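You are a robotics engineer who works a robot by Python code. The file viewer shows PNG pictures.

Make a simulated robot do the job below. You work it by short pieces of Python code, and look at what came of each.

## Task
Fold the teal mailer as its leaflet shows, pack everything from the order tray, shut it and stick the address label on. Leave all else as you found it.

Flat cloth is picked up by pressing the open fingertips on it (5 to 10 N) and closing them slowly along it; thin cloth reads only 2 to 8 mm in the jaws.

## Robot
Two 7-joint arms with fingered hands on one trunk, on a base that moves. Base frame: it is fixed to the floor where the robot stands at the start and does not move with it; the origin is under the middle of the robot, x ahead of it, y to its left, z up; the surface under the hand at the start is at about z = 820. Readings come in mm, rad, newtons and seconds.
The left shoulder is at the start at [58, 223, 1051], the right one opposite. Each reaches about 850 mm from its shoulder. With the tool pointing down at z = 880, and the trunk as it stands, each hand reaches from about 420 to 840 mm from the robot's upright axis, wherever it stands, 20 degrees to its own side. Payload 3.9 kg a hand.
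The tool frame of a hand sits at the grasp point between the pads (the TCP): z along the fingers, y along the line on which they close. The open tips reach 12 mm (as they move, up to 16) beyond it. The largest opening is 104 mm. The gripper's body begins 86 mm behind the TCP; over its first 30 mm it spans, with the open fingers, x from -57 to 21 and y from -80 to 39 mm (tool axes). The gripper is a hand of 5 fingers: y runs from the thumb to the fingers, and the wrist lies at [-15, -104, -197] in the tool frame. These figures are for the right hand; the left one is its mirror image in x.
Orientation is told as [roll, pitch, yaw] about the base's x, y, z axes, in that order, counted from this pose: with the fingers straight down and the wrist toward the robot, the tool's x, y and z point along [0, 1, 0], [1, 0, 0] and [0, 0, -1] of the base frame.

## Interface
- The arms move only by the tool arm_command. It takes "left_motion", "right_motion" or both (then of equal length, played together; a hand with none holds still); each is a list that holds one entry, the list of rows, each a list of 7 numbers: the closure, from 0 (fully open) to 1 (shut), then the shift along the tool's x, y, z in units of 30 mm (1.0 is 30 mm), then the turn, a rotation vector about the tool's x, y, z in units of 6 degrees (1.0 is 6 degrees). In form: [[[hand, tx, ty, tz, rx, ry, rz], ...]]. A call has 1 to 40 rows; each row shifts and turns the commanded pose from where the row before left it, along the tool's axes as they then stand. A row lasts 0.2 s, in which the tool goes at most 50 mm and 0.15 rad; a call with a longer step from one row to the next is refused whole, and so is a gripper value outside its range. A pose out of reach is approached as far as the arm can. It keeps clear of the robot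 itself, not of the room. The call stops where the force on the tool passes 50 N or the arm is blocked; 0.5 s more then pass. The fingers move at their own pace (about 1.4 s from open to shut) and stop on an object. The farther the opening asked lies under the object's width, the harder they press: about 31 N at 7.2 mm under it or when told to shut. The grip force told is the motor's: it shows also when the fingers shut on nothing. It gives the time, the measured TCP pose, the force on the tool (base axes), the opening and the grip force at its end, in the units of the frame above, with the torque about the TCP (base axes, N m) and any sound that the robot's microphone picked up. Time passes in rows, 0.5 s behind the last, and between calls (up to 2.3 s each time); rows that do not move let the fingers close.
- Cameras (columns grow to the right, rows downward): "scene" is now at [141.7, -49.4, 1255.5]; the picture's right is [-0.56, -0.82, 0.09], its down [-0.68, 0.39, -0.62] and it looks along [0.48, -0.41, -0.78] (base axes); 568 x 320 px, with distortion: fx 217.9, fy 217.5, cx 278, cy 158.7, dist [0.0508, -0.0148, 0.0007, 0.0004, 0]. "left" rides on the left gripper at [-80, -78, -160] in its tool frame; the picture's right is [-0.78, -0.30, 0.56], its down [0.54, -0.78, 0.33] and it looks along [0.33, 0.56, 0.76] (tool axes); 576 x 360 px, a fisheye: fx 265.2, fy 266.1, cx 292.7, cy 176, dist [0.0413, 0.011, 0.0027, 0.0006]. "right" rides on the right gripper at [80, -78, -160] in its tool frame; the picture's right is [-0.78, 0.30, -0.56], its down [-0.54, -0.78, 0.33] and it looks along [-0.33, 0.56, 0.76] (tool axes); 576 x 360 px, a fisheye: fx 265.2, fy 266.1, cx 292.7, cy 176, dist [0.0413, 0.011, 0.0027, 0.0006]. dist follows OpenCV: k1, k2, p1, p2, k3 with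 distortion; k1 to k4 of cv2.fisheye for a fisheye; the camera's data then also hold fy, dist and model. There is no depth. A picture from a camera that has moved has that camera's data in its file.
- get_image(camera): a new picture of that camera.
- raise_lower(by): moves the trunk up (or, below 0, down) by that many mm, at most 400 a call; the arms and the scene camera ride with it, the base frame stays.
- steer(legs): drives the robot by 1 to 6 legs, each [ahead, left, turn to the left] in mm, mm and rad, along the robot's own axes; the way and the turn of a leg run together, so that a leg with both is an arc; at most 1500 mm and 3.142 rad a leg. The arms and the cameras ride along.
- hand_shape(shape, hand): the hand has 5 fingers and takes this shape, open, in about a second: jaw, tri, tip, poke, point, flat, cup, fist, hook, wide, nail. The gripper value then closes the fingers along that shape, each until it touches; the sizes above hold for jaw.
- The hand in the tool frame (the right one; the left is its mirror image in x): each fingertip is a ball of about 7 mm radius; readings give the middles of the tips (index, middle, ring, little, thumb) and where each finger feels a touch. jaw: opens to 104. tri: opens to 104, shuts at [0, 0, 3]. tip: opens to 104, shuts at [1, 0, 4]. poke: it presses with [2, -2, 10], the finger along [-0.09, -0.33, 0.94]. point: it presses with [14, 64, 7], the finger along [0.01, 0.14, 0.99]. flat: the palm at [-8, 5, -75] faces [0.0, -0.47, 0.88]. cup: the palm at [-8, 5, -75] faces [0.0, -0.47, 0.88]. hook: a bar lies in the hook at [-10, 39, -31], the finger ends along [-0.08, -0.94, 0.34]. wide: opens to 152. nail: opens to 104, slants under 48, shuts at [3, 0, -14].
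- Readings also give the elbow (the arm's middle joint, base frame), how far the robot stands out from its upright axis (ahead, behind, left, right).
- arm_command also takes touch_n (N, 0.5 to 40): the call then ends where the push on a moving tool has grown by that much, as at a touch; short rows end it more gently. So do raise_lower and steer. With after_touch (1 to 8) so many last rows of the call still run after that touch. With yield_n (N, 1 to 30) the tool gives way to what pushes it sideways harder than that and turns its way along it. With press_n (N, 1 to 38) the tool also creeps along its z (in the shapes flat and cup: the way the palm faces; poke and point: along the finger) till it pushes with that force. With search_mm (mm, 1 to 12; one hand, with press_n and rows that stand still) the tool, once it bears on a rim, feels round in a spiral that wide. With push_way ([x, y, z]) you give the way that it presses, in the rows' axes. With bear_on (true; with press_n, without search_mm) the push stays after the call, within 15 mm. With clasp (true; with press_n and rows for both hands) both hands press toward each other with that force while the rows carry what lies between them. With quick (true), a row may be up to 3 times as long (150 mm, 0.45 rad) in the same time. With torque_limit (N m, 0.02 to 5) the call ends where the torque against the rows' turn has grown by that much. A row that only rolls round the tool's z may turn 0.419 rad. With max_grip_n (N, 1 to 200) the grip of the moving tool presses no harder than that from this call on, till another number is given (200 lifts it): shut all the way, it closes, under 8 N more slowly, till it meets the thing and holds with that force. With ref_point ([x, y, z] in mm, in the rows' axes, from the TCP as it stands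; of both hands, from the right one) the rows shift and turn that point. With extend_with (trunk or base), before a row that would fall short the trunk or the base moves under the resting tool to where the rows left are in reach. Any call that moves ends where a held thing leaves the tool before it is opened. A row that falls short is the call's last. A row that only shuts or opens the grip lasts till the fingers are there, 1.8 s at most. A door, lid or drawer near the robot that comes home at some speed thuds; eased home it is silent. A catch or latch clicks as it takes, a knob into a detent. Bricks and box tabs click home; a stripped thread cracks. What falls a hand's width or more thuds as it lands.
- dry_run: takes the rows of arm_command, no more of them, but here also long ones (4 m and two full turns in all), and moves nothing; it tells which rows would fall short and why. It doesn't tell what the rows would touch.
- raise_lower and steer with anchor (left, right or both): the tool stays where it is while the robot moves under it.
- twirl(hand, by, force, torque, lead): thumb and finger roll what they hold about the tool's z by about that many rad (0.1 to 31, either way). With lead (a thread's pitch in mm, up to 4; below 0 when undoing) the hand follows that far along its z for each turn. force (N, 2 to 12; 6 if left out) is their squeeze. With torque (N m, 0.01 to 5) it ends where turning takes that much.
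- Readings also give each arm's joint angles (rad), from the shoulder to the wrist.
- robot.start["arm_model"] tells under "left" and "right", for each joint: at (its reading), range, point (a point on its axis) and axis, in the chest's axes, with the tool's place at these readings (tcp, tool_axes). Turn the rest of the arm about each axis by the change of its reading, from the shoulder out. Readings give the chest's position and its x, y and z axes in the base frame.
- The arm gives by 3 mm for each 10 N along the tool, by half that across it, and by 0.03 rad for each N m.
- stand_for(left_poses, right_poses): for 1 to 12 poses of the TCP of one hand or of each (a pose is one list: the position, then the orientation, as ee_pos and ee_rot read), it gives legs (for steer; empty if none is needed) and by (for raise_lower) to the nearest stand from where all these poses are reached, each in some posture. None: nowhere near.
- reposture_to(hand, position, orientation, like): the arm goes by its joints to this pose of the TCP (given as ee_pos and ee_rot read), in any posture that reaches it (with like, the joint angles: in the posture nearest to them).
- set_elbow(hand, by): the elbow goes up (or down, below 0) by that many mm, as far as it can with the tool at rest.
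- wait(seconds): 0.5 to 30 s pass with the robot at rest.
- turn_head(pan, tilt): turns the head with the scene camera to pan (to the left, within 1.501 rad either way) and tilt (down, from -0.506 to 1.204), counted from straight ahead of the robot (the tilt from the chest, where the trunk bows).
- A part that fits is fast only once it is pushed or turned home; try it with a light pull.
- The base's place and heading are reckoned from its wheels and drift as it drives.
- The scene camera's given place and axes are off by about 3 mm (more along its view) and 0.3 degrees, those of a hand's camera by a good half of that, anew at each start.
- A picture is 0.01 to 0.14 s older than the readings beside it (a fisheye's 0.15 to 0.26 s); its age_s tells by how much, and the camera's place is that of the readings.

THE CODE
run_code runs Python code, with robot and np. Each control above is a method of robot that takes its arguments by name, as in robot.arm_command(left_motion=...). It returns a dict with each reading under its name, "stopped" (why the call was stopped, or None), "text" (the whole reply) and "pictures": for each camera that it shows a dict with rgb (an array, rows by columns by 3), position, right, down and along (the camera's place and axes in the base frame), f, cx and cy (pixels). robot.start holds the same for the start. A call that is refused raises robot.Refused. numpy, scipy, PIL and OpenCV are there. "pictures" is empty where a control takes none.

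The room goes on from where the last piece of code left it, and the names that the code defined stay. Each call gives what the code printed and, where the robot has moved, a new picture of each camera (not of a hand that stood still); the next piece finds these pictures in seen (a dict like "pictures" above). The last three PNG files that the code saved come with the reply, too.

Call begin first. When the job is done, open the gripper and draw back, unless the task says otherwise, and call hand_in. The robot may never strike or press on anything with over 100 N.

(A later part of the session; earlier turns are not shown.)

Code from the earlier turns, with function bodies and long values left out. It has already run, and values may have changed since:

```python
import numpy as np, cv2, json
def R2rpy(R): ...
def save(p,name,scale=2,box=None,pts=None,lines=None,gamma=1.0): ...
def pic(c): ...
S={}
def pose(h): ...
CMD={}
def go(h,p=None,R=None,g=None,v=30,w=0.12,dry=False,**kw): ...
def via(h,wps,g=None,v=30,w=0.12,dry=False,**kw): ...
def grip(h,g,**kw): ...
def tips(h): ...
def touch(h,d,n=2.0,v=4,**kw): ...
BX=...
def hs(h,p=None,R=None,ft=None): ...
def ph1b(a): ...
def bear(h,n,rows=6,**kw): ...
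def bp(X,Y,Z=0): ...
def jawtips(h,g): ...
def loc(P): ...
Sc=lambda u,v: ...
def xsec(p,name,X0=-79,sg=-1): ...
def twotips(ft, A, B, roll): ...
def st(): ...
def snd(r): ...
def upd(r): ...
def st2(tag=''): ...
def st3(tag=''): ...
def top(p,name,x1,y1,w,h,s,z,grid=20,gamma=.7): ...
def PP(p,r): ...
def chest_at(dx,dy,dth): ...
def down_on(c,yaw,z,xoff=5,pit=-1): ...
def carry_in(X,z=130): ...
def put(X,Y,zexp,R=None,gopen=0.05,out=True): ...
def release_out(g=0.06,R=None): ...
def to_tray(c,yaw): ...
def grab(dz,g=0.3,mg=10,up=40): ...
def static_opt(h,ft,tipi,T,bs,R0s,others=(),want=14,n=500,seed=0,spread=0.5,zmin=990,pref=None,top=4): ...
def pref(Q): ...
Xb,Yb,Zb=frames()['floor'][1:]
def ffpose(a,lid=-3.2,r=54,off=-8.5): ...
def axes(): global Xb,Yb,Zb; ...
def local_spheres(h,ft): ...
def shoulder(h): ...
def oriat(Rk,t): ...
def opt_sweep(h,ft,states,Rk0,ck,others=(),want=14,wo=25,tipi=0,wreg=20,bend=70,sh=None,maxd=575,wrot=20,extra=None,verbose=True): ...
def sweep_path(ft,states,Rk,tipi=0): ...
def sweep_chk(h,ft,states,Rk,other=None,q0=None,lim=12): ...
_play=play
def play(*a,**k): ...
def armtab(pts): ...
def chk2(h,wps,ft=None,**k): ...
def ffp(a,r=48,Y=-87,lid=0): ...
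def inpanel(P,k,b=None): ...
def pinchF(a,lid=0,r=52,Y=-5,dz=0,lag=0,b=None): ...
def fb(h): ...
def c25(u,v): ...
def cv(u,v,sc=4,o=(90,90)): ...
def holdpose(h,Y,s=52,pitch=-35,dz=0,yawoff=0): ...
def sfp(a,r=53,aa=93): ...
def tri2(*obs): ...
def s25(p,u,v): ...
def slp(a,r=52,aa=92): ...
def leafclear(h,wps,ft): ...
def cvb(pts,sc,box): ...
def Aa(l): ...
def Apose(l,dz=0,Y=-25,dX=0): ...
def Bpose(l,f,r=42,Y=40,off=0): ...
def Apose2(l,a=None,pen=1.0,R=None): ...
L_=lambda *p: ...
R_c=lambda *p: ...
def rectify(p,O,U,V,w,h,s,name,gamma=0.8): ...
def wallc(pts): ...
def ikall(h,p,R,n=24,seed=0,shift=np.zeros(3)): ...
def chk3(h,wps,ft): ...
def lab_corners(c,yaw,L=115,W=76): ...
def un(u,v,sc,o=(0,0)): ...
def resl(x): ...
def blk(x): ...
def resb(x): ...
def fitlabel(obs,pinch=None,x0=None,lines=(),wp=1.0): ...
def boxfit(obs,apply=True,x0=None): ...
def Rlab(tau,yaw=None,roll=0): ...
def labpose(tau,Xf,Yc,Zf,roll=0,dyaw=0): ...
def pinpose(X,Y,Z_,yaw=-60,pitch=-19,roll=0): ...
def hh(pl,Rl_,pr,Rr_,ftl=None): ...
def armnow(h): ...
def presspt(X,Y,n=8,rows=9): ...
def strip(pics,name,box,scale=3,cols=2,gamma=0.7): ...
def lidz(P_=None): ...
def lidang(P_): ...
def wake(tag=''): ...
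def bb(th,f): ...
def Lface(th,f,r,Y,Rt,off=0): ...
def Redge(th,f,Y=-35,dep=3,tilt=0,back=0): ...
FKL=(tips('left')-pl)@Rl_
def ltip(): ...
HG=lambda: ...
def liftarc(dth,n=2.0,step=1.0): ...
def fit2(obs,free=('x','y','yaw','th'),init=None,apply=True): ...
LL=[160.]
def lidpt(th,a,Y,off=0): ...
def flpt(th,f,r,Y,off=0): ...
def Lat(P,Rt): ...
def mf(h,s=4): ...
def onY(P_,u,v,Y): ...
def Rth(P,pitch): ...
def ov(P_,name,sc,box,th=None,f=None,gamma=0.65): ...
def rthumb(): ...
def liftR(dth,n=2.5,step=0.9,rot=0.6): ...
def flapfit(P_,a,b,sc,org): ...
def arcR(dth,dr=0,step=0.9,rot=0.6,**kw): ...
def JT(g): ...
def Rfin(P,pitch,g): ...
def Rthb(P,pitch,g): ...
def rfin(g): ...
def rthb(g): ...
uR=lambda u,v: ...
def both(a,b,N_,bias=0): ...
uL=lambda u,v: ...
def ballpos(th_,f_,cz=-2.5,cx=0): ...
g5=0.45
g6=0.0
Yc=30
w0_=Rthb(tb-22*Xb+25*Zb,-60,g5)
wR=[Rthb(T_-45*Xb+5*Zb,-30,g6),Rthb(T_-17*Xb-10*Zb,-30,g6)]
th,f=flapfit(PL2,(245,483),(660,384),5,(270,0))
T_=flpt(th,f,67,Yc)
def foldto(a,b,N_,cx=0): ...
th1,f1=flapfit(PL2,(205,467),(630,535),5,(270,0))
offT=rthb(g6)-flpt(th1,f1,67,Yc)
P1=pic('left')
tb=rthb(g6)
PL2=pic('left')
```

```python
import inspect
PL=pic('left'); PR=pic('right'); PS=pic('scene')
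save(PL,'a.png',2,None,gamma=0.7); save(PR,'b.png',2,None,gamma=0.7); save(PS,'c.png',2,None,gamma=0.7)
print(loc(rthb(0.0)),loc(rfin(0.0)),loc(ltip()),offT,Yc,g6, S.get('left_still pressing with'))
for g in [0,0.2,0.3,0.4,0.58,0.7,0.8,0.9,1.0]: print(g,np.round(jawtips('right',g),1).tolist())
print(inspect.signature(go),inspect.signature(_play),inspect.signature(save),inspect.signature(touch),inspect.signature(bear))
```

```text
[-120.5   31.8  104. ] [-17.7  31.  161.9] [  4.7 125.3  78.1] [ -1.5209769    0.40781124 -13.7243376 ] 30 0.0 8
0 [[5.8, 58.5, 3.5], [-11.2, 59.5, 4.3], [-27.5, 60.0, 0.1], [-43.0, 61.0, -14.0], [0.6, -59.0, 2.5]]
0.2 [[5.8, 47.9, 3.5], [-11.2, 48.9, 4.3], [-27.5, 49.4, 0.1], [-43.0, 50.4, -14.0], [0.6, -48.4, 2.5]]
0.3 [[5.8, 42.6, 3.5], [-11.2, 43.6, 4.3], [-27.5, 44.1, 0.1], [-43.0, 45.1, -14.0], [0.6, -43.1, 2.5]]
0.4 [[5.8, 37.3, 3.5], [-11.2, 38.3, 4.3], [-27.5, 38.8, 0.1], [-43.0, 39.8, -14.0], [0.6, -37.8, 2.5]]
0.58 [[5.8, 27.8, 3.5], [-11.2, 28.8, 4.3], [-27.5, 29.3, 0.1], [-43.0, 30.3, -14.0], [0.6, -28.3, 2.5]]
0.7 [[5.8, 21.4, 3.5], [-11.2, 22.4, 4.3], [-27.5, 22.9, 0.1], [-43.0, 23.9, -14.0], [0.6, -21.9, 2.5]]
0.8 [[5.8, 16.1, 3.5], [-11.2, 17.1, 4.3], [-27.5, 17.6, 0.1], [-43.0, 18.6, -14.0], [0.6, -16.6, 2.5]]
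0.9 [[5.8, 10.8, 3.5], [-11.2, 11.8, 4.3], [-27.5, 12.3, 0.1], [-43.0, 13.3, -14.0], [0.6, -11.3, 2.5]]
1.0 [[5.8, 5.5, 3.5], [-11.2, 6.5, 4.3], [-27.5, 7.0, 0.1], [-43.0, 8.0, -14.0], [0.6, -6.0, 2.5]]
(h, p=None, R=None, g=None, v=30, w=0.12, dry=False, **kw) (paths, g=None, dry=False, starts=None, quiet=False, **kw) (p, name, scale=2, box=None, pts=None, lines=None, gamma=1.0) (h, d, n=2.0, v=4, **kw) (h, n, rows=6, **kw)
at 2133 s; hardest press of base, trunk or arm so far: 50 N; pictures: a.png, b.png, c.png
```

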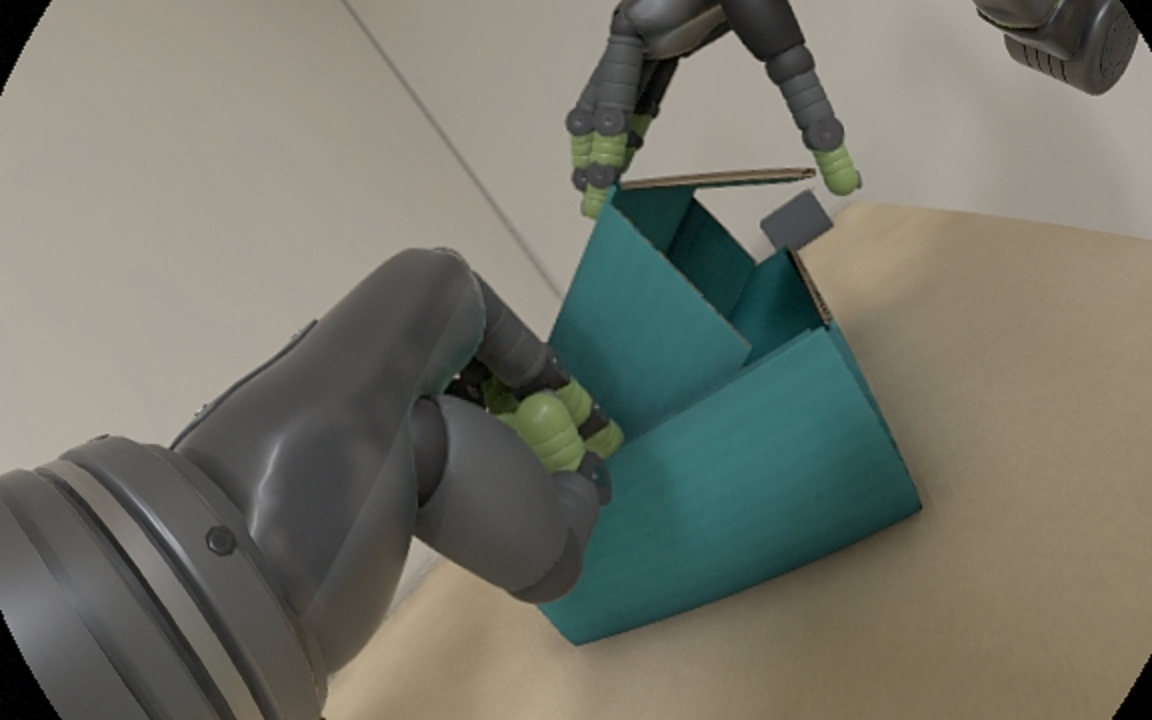

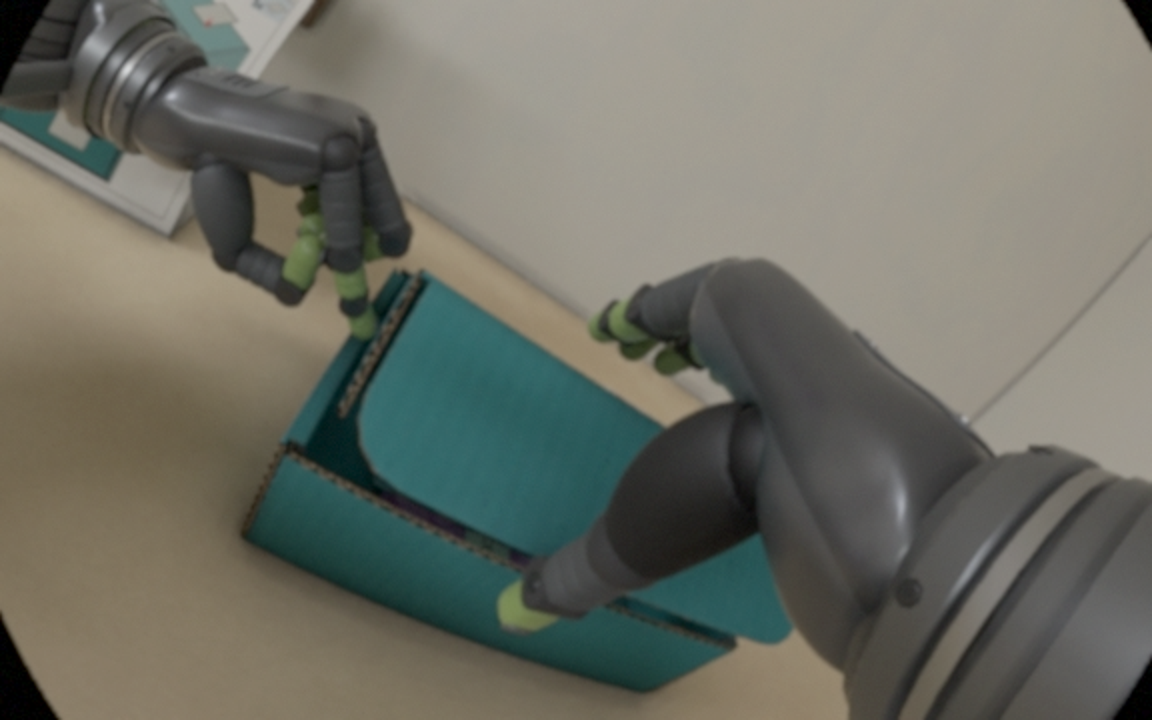

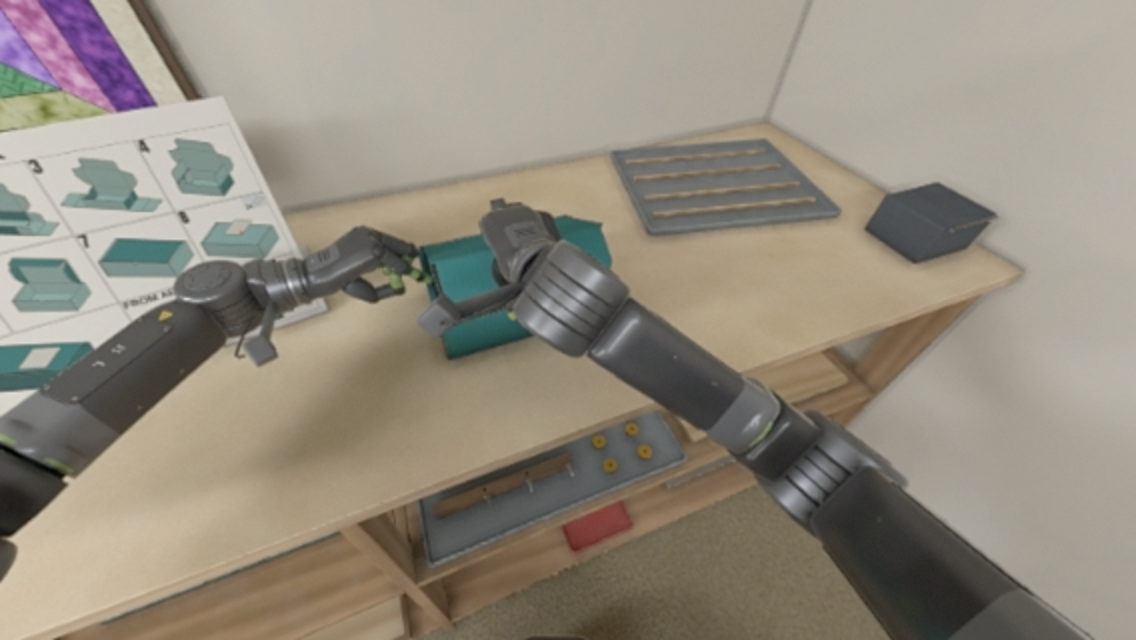

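```python
print(flapfit(PL,(205,363),(640,331),5,(270,20)))
th_,f_=29,58
def ov2(P_,name,sc,box,th,f,extra=[]):
    pts=[bp(-84.5,124,76),bp(-84.5,-124,76),bp(-84.5,11,76),bp(-84.5,-11,76),bp(-84.5,0,65),lidpt(th,LL[0],109),lidpt(th,LL[0],-109)]+[flpt(th,f,67,y,1.5) for y in (96,60,30,0,-30,-60,-96)]+[flpt(th,f,50,109,1.5),rthb(0.0)]+extra
    save(P_,name,sc,box,pts=pts,gamma=0.65)
ov2(PL,'a.png',6,(280,50,460,180),th_,f_)
ov2(PR,'b.png',4,(110,120,420,360),th_,f_)
print(loc(PL['position']),loc(PR['position']),loc(tips('right')[4]))
```

```text
E [-53.8 109.  151.5] B [-104.2  109.   119.9] theta 28.8 f 60.9 L 155.6
(np.float64(28.822088320596166), np.float64(60.90914756674512))
[-93.4 291.6 121.4] [-217.6  112.   235.5] [-121.6   31.8  104.3]
at 2133 s; hardest press of base, trunk or arm so far: 50 N; pictures: a.png, b.png
```

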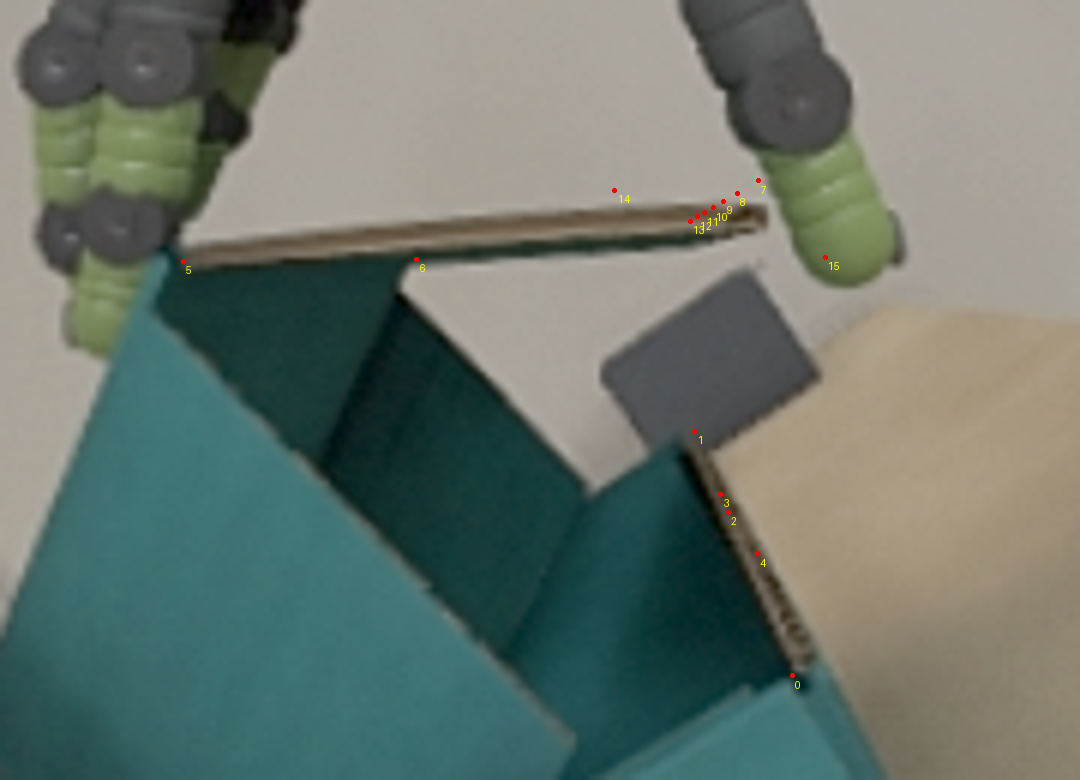

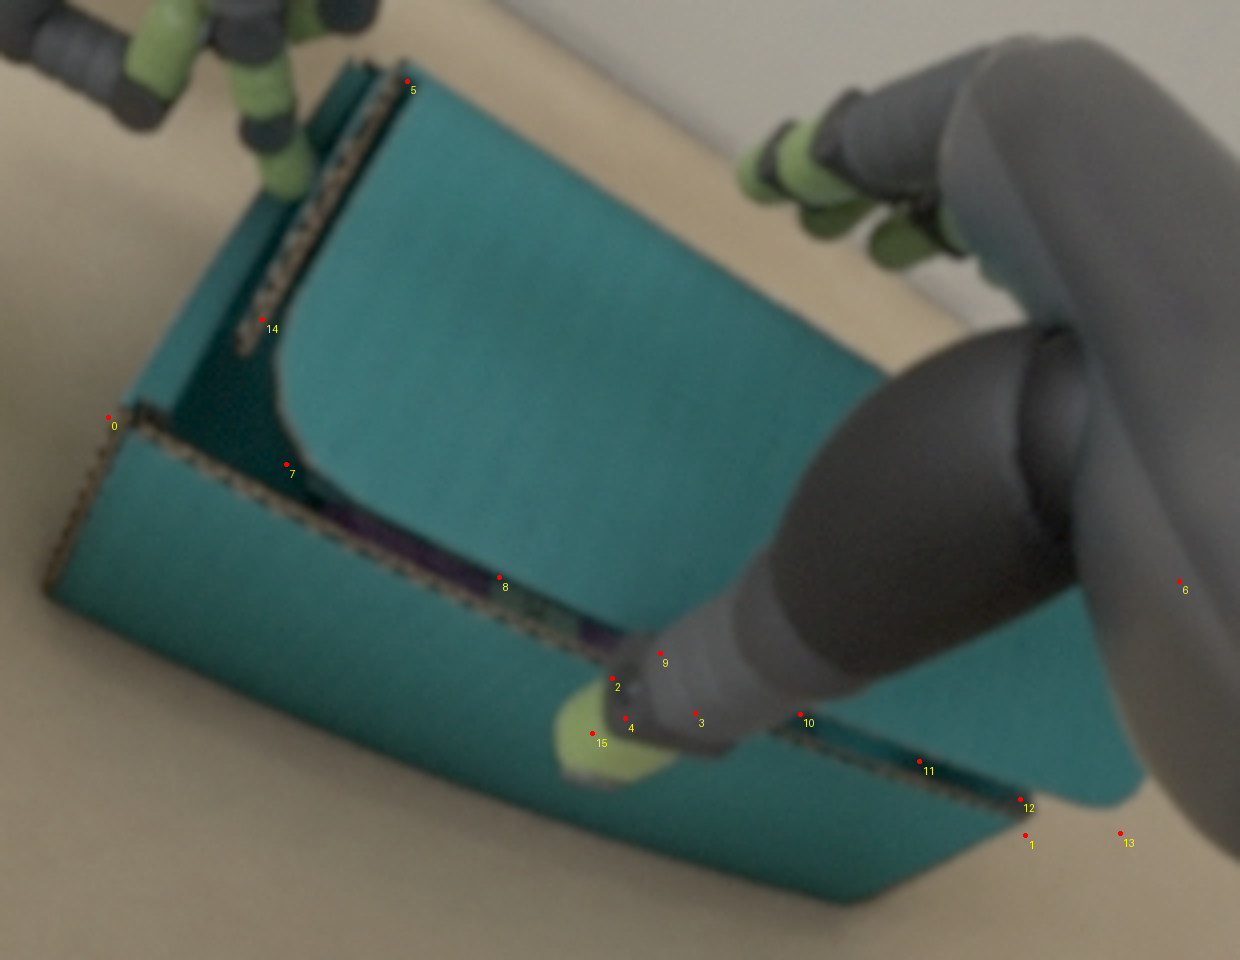

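```python
def rayd(P_,u,v):
    a=onY(P_,u,v,0); return loc(P_['position']),a
def line_ang(P_,uvs,sc,org):
    out=[]
    for uv in uvs:
        u,v=un(*uv,sc,org); c=loc(P_['position']); a=onY(P_,u,v,c[1]-100)
        d=a-c; out.append(np.degrees(np.arctan2(d[2],d[0])))
    return loc(P_['position']),np.round(out,2)
c,a=line_ang(PR,[(350,497),(450,548),(600,620),(830,715),(1000,783)],4,(110,120)); print('tip',c,a)
c2,a2=line_ang(PR,[(420,68),(600,190),(880,372)],4,(110,120)); print('E',a2)
c3,a3=line_ang(PR,[(140,422),(350,545),(580,655),(800,735),(1020,808)],4,(110,120)); print('rim',a3)
c4,a4=line_ang(PR,[(50,595),(300,718),(600,835),(850,902)],4,(110,120)); print('foot',a4)
def ang(P): q=loc(P)-c; return round(float(np.degrees(np.arctan2(q[2],q[0]))),2)
print('model rim',ang(bp(-84.5,0,76)),'foot',ang(bp(-86,0,0)))
for th in (28,29,30):
    print(th,'E',ang(lidpt(th,155,0,1.5)),[(f,ang(flpt(th,f,67,0,1.5))) for f in (58,60,62,64)])
cl,al=line_ang(PL,[(190,258),(450,232),(765,208),(765,228)],6,(280,50)); print('left',cl,al)
for f in (58,60,62,64):
    q=loc(flpt(29,f,67,0,1.5)); print(f,q,np.degrees(np.arctan2(q[2]-cl[2],q[0]-cl[0])).round(1))
print(onY(PL,*un(765,208,6,(280,50)),90),onY(PL,*un(765,228,6,(280,50)),90),onY(PL,*un(845,238,6,(280,50)),31.8))
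```

```text
tip [-217.6  112.   235.5] [-47.55 -47.47 -47.37 -46.99 -47.05]
E [-26.21 -26.29 -26.17]
rim [130.46 -49.8  -49.69 -48.92 -48.32]
foot [120.68 -59.13 -58.91 -58.28]
model rim -50.16 foot -60.8
28 E -27.52 [(58, -48.69), (60, -48.89), (62, -49.01), (64, -49.1)]
29 E -26.66 [(58, -47.67), (60, -47.89), (62, -48.05), (64, -48.18)]
30 E -25.85 [(58, -46.6), (60, -46.84), (62, -47.02), (64, -47.19)]
left [-93.4 291.6 121.4] [  36.87   45.76 -165.82 -158.55]
58 [-112.4   -0.   120. ] -175.8
60 [-111.3   -0.   117.9] -168.9
62 [-110.1    0.   115.9] -161.8
64 [-108.8    0.   113.9] -154.0
[-111.7   90.   116.8] [-110.3   90.   114.8] [-124.8   31.8  104.7]
at 2133 s; hardest press of base, trunk or arm so far: 50 N; pictures: none, as the robot has not moved
```

```python
p_,R_=Rthb(bp(-122,-1,118),-30,0.0)
go('right',p_,R_,v=8,quiet=True)
print(loc(tips('right')[4]),loc(rthb(0.0)),armnow('right')[0],mf('right',1))
PL=pic('left'); PR=pic('right')
ov2(PL,'a.png',6,(280,50,460,180),29,61.5)
ov2(PR,'b.png',4,(110,120,420,360),29,61.5)
```

```text
[-120.6   -1.3  118.6] [-119.5   -1.3  118.3] 131 [0.12 0.17 0.21]
at 2136 s; hardest press of base, trunk or arm so far: 50 N; pictures: scene, right, a.png, b.png
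```

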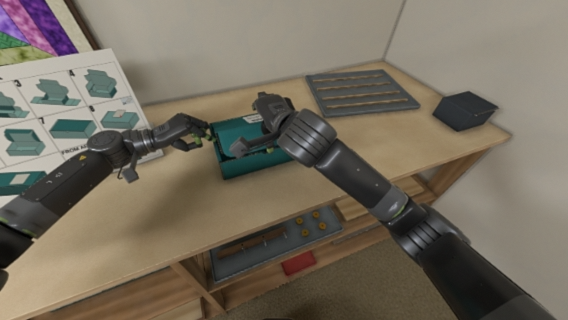

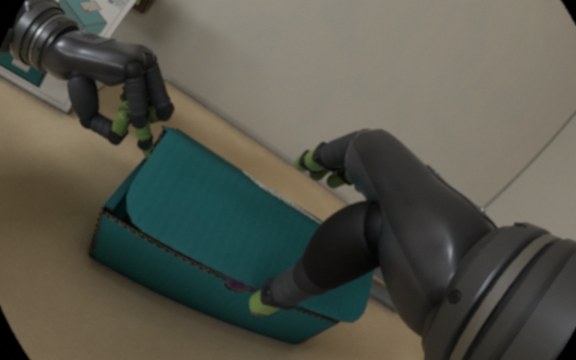

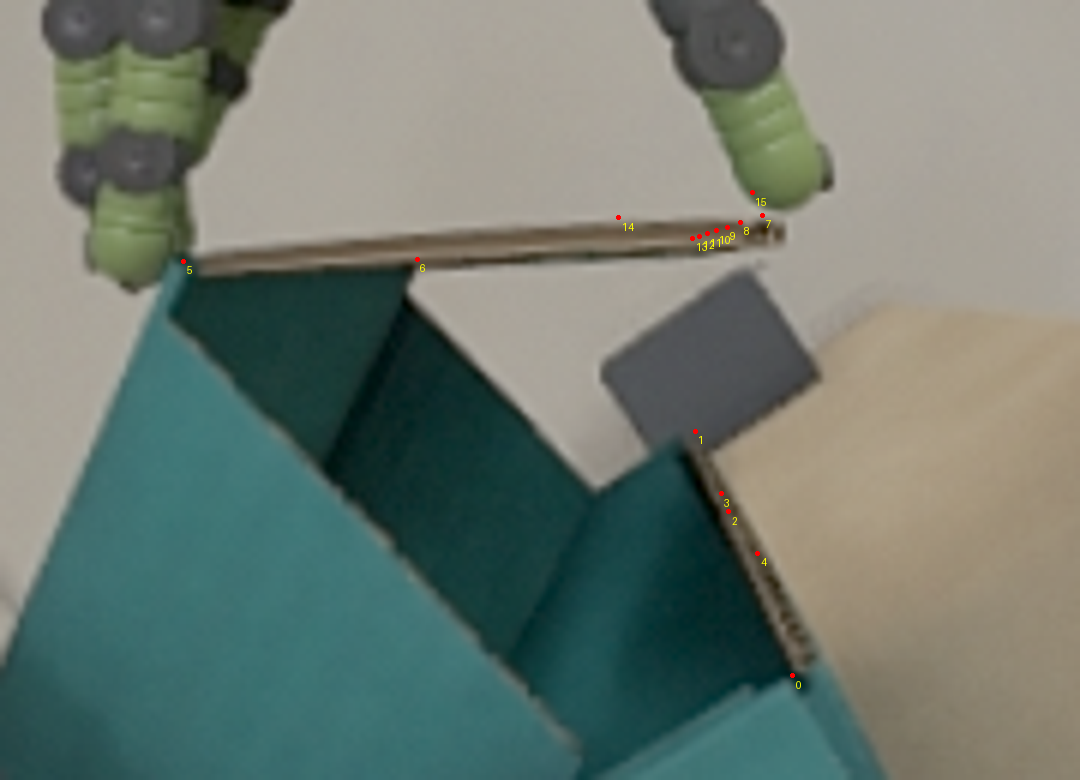

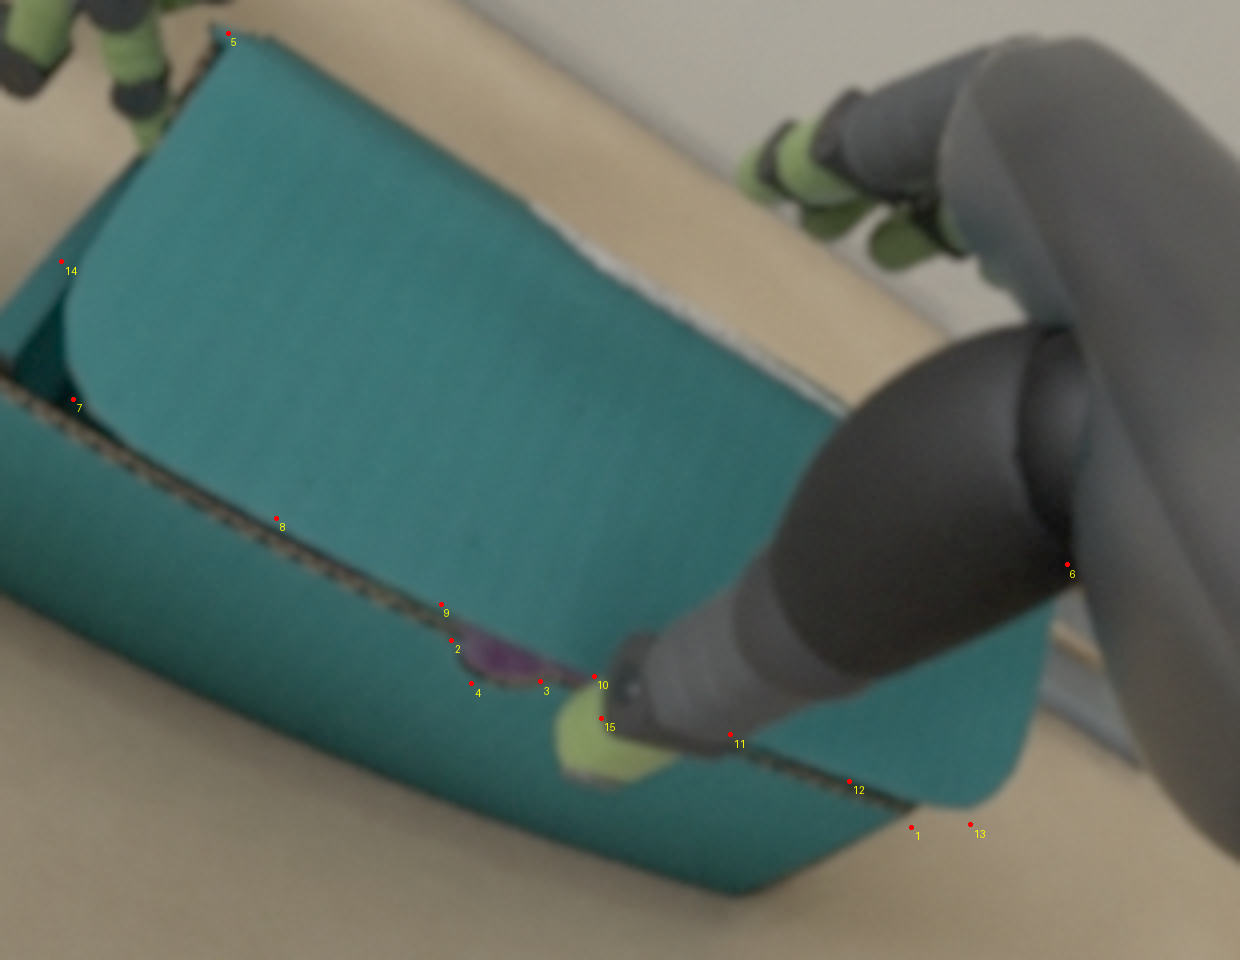

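```python
r=robot.wait(seconds=0.5); upd(r)
print(r['text'][:1800])
print(loc(tips('right')[4]),loc(rthb(0.0)),loc(pose('right')[0]),loc(p_), np.degrees(R2rpy(pose('right')[1])))
PR=pic('right'); print(loc(PR['position']))
pr,Rq=pose('right'); print(Rq.T@(np.array(PR['position'])-pr))
```

```text
clock: 2136.2
left_ee_pos: [685.9, 31.9, 901.5]
left_ee_rot: [0.012, -0.881, -1.876]
left_contact_force: [-0.6, 0.4, 7.9]
left_mean force: [0.12, 0.1, 7.65]
left_still pressing with: 8
left_ft_torque: [-0.04, 0.02, 0.01]
left_width: 0.0
left_grasp_force: 0.0
left_shape: poke
left_fingertips: [[-1.8, 4.3, 3.9], [9.1, -4.2, -47.0], [25.6, -7.4, -54.6], [37.1, -7.8, -61.2], [-6.4, -3.2, -42.0]]
left_touch: [[-2.1, 0.2, 7.2], -, -, -, -]
left_joint angles: [0.862, 0.895, -0.803, 1.419, -0.545, 0.771, 1.613]
left_elbow: [607.3, 496.3, 953.3]
right_ee_pos: [564.0, -56.1, 971.4]
right_ee_rot: [0.004, -0.525, -0.412]
right_contact_force: [-0.1, 1.1, -0.3]
right_mean force: [0.22, 0.4, -0.07]
right_ft_torque: [-0.01, -0.05, 0.02]
right_width: 102.9
right_grasp_force: 0.0
right_shape: jaw
right_fingertips: [[5.6, 56.4, 3.0], [-11.4, 59.0, 4.1], [-27.6, 59.8, 0.8], [-42.6, 56.8, -19.1], [0.0, -59.8, 1.7]]
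right_joint angles: [1.002, 0.213, -0.867, 1.974, 0.155, -1.398, 0.73]
right_elbow: [163.9, -113.9, 913.2]
trunk travel left (down, up): [-223.0, 168.0]
robot x, y, heading: [136.9, 293.2, -0.766]
stands out: [619.0, 405.0, 546.0, 346.0]
chest position: [141.5, 297.2, 1106.8]
chest axes: [[0.7167, -0.6898, -0.1025], [0.6933, 0.7206, -0.0012], [0.0747, -0.0703, 0.9947]]
head pan, tilt: [0.0, 0.719]
hardest press of base, trunk or arm so far: 50 N
stops so far: 1
[-120.7   -1.   118.5] [-119.6   -1.   118.2] [-69.8  -1.  149.9] [-72.2  -1.  149.7] [  0.22918312 -30.08028424 -23.60586116]
[-220.1   79.2  248.8]
[  80.69704531  -80.61455743 -160.66452629]
at 2136 s; hardest press of base, trunk or arm so far: 50 N; pictures: scene
```

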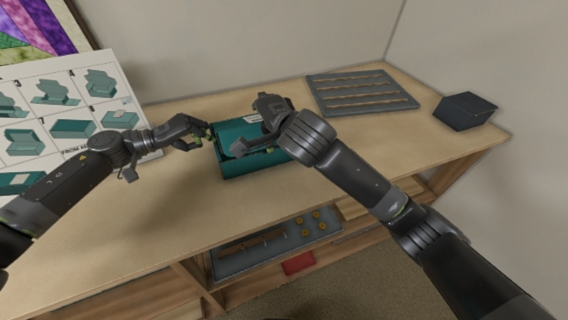

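```python
def LP(uv,Y,sc=6,org=(280,50),P_=None): return onY(PL if P_ is None else P_,*un(*uv,sc,org),Y)
print('ball',LP((778,165),-1),'tip outer',LP((783,222),85),'tip inner',LP((783,243),85),'E',LP((195,263),109),'rim',LP((800,665),120),LP((688,440),-120))
def tb(X,Z,pitch=-30,Y=-1.5,v=2.0,show=True):
    p0,R0_=CMDP('right') if 'CMDP' in globals() else (None,None)
    p_,R_=Rthb(bp(X,Y,Z),pitch,0.0)
    go('right',p_,R_,g=0.0,v=v,quiet=True)
    print('cmd',(X,Z),'read',loc(tips('right')[4]),'F',mf('right',1),S.get('right_touch'),'L',loc(ltip()),S['stopped'])
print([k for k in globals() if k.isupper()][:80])
print(CMD['right'] if 'right' in CMD else CMD)
```

```text
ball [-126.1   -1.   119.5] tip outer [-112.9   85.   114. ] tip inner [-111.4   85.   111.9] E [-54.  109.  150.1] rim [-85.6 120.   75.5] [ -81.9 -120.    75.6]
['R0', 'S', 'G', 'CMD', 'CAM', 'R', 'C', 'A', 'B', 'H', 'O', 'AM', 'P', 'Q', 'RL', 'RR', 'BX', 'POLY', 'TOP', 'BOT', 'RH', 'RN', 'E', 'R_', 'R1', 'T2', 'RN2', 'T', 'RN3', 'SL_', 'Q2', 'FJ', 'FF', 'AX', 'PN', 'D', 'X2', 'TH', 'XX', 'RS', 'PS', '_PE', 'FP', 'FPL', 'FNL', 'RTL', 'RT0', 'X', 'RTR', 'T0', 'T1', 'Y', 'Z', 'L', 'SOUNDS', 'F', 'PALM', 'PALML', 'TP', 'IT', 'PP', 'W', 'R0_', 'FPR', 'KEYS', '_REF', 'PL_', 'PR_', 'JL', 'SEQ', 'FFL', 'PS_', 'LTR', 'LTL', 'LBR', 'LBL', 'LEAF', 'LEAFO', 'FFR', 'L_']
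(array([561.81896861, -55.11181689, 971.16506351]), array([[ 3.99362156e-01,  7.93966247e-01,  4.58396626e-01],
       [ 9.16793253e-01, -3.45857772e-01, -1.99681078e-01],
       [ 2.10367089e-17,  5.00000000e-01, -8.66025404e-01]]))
at 2136 s; hardest press of base, trunk or arm so far: 50 N; pictures: none, as the robot has not moved
```

```python
tb(-122,114,v=3)
tb(-116,114,v=2)
tb(-104,103.5,v=2)
PL=pic('left'); save(PL,'a.png',6,(280,50,460,180),gamma=0.65)
```

```text
cmd (-122, 114) read [-125.7   -2.7  114.8] F [ 0.01  0.   -0.26] None L [  4.6 125.2  78. ] None
cmd (-116, 114) read [-116.8   -1.9  113.3] F [-0.01  0.2   0.07] None L [  4.6 125.2  78.1] None
cmd (-104, 103.5) read [-105.1   -1.3  103.7] F [-2.22 -0.41 -0.15] [None, None, None, None, [0.2, -53.4, 4.3]] L [  4.6 125.3  78.1] None
at 2143 s; hardest press of base, trunk or arm so far: 50 N; pictures: scene, right, a.png
```

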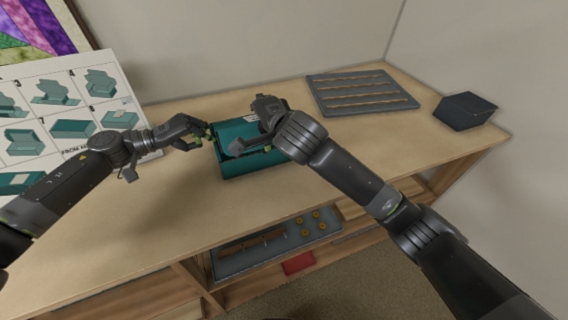

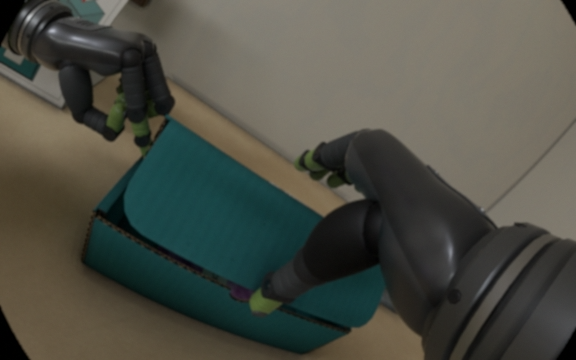

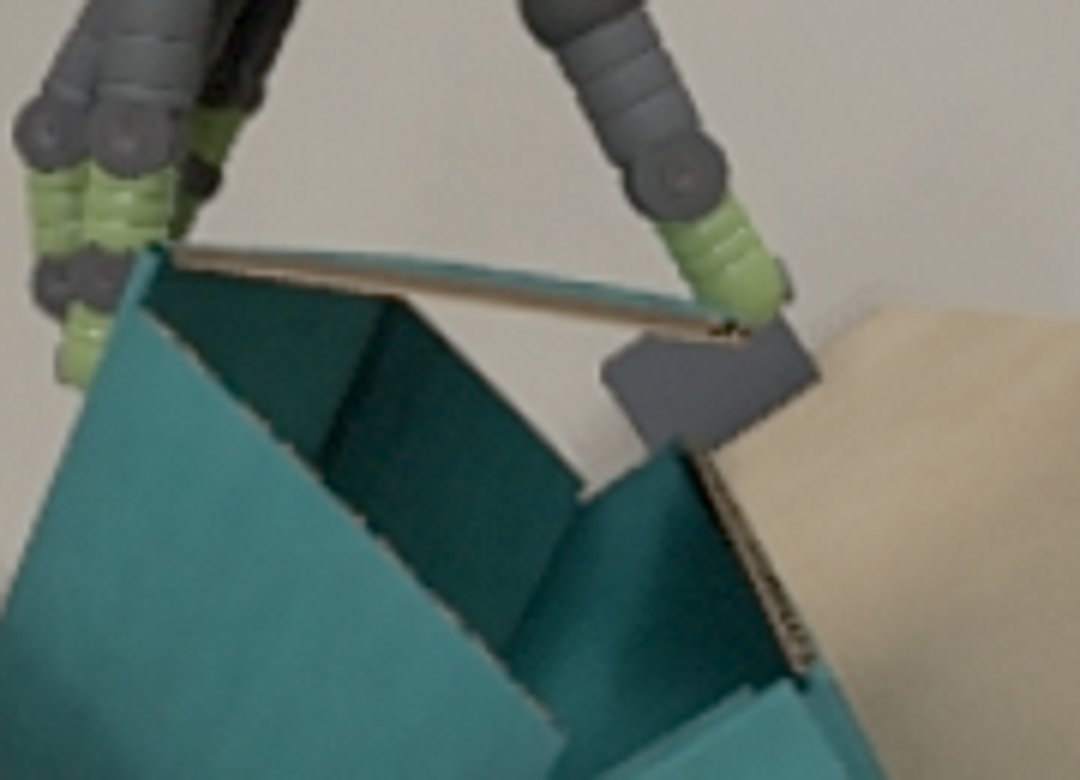

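```python
tb(-94,94.5,v=2)
tb(-86,88,v=2)
PL=pic('left'); save(PL,'a.png',6,(280,50,460,180),gamma=0.65)
PR=pic('right'); save(PR,'b.png',6,(180,220,360,360),gamma=0.65,pts=[bp(-81,11,74.5),bp(-81,-11,74.5),bp(-81,0,63.5),bp(-81,0,74.5)])
```

```text
cmd (-94, 94.5) read [-102.1   -1.4   96.6] F [-1.89  1.24 -0.09] [None, None, None, None, [-0.2, -60.2, 1.9]] L [  4.5 125.3  78.1] None
cmd (-86, 88) read [-96.4  -3.1  89.3] F [-2.25  0.31  0.07] [None, None, None, None, [-1.7, -62.5, 2.5]] L [  4.5 125.2  78.1] None
at 2149 s; hardest press of base, trunk or arm so far: 50 N; pictures: scene, right, a.png, b.png
```

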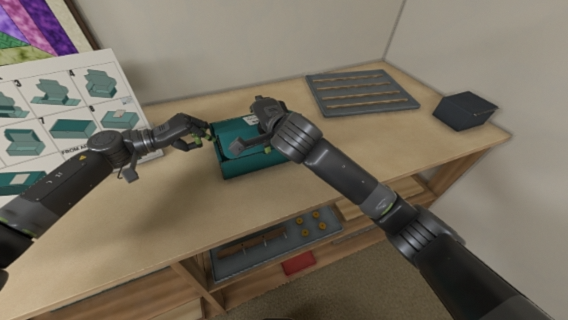

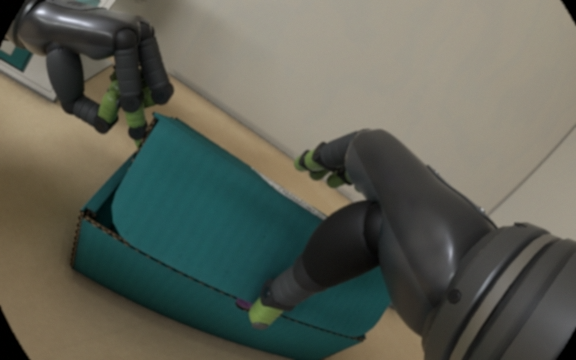

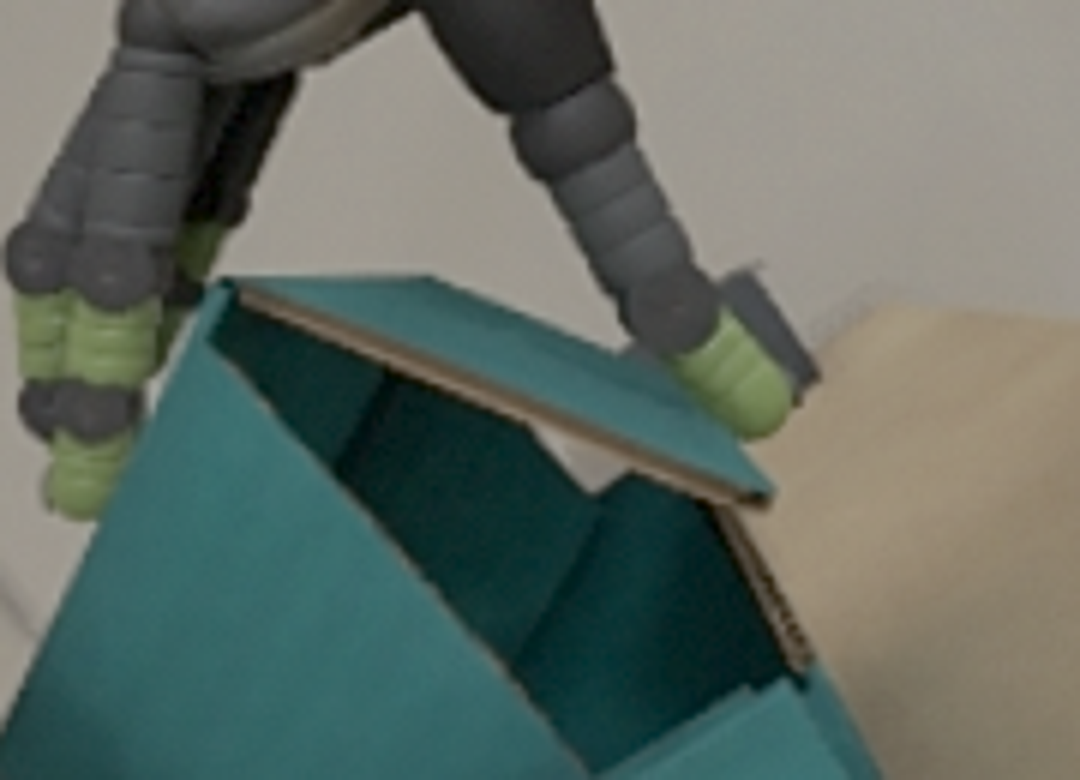

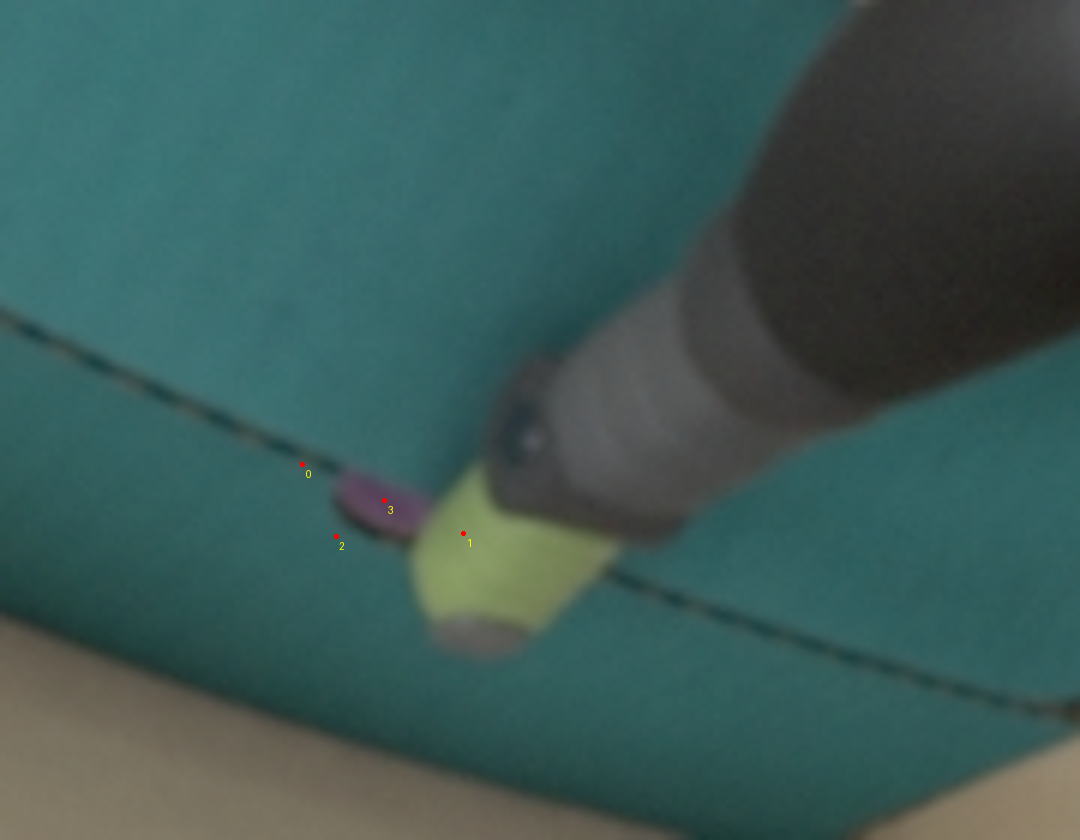

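```python
print('ball',LP((752,398),-3),'tip outer',LP((772,492),85),'far',LP((668,372),-85),'E',LP((238,290),109),'rim',LP((800,665),120))
print(flapfit(PL,(238,292),(700,487),6,(280,50)))
print(S['right_fingertips'])
tb(-79,86,Y=-2.5,v=1.5)
print(S['right_fingertips'])
PL=pic('left'); save(PL,'a.png',6,(280,50,460,180),gamma=0.65)
```

```text
ball [-99.1  -3.   88.6] tip outer [-93.   85.   87.1] far [-87.9 -85.   95.1] E [-56.3 109.  144.6] rim [-85.7 120.   75.6]
E [-56.2 109.  144.4] B [-86.5 109.   96.1] theta 26.1 f 84.0 L 154.4
(np.float64(26.083864226241452), np.float64(83.98261533040588))
[[5.6, 56.4, 3.0], [-11.4, 59.0, 4.1], [-27.6, 59.8, 0.8], [-42.6, 56.8, -19.1], [-1.5, -66.4, -3.3]]
cmd (-79, 86) read [-89.   -1.9  85.6] F [-2.32 -0.09 -0.17] [None, None, None, None, [0.0, -63.0, 2.4]] L [  4.6 125.2  78.1] None
[[5.6, 56.4, 3.0], [-11.4, 59.0, 4.1], [-27.6, 59.8, 0.8], [-42.6, 56.8, -19.1], [0.2, -65.5, -1.8]]
at 2152 s; hardest press of base, trunk or arm so far: 50 N; pictures: scene, right, a.png
```

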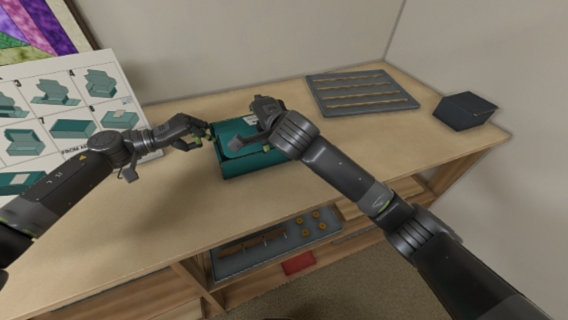

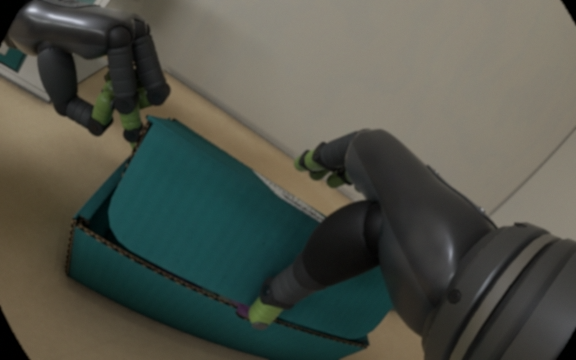

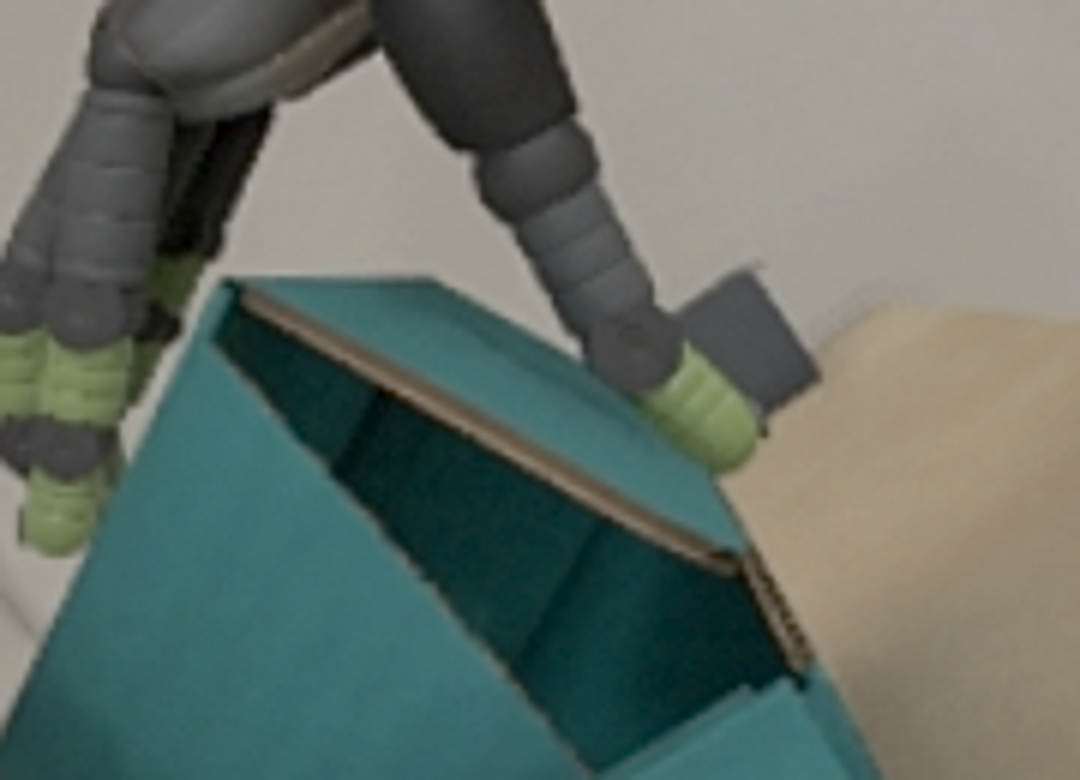

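```python
print('tip outer',LP((742,555),85),'tip inner',LP((733,575),85)); print(flapfit(PL,(238,294),(660,535),6,(280,50)))
tb(-75,82.5,Y=-2.5,v=1.5)
print(S['right_fingertips'][4])
PL=pic('left'); save(PL,'a.png',10,(330,90,430,175),gamma=0.65)
PR=pic('right'); save(PR,'b.png',3.5,(40,160,400,360),gamma=0.65)
```

```text
tip outer [-85.4  85.   82.5] tip inner [-83.   85.   80.9]
E [-56.  109.  144.2] B [-79.7 109.   94. ] theta 26.0 f 90.8 L 154.2
(np.float64(26.049785357018806), np.float64(90.77724802525813))
cmd (-75, 82.5) read [-82.5  -6.2  82.8] F [-2.6  -0.44 -0.12] [None, None, None, None, [-0.7, -63.1, 3.4]] L [  4.9 124.4  78.9] None
[-1.4, -66.7, -2.0]
at 2154 s; hardest press of base, trunk or arm so far: 50 N; pictures: scene, right, a.png, b.png
```

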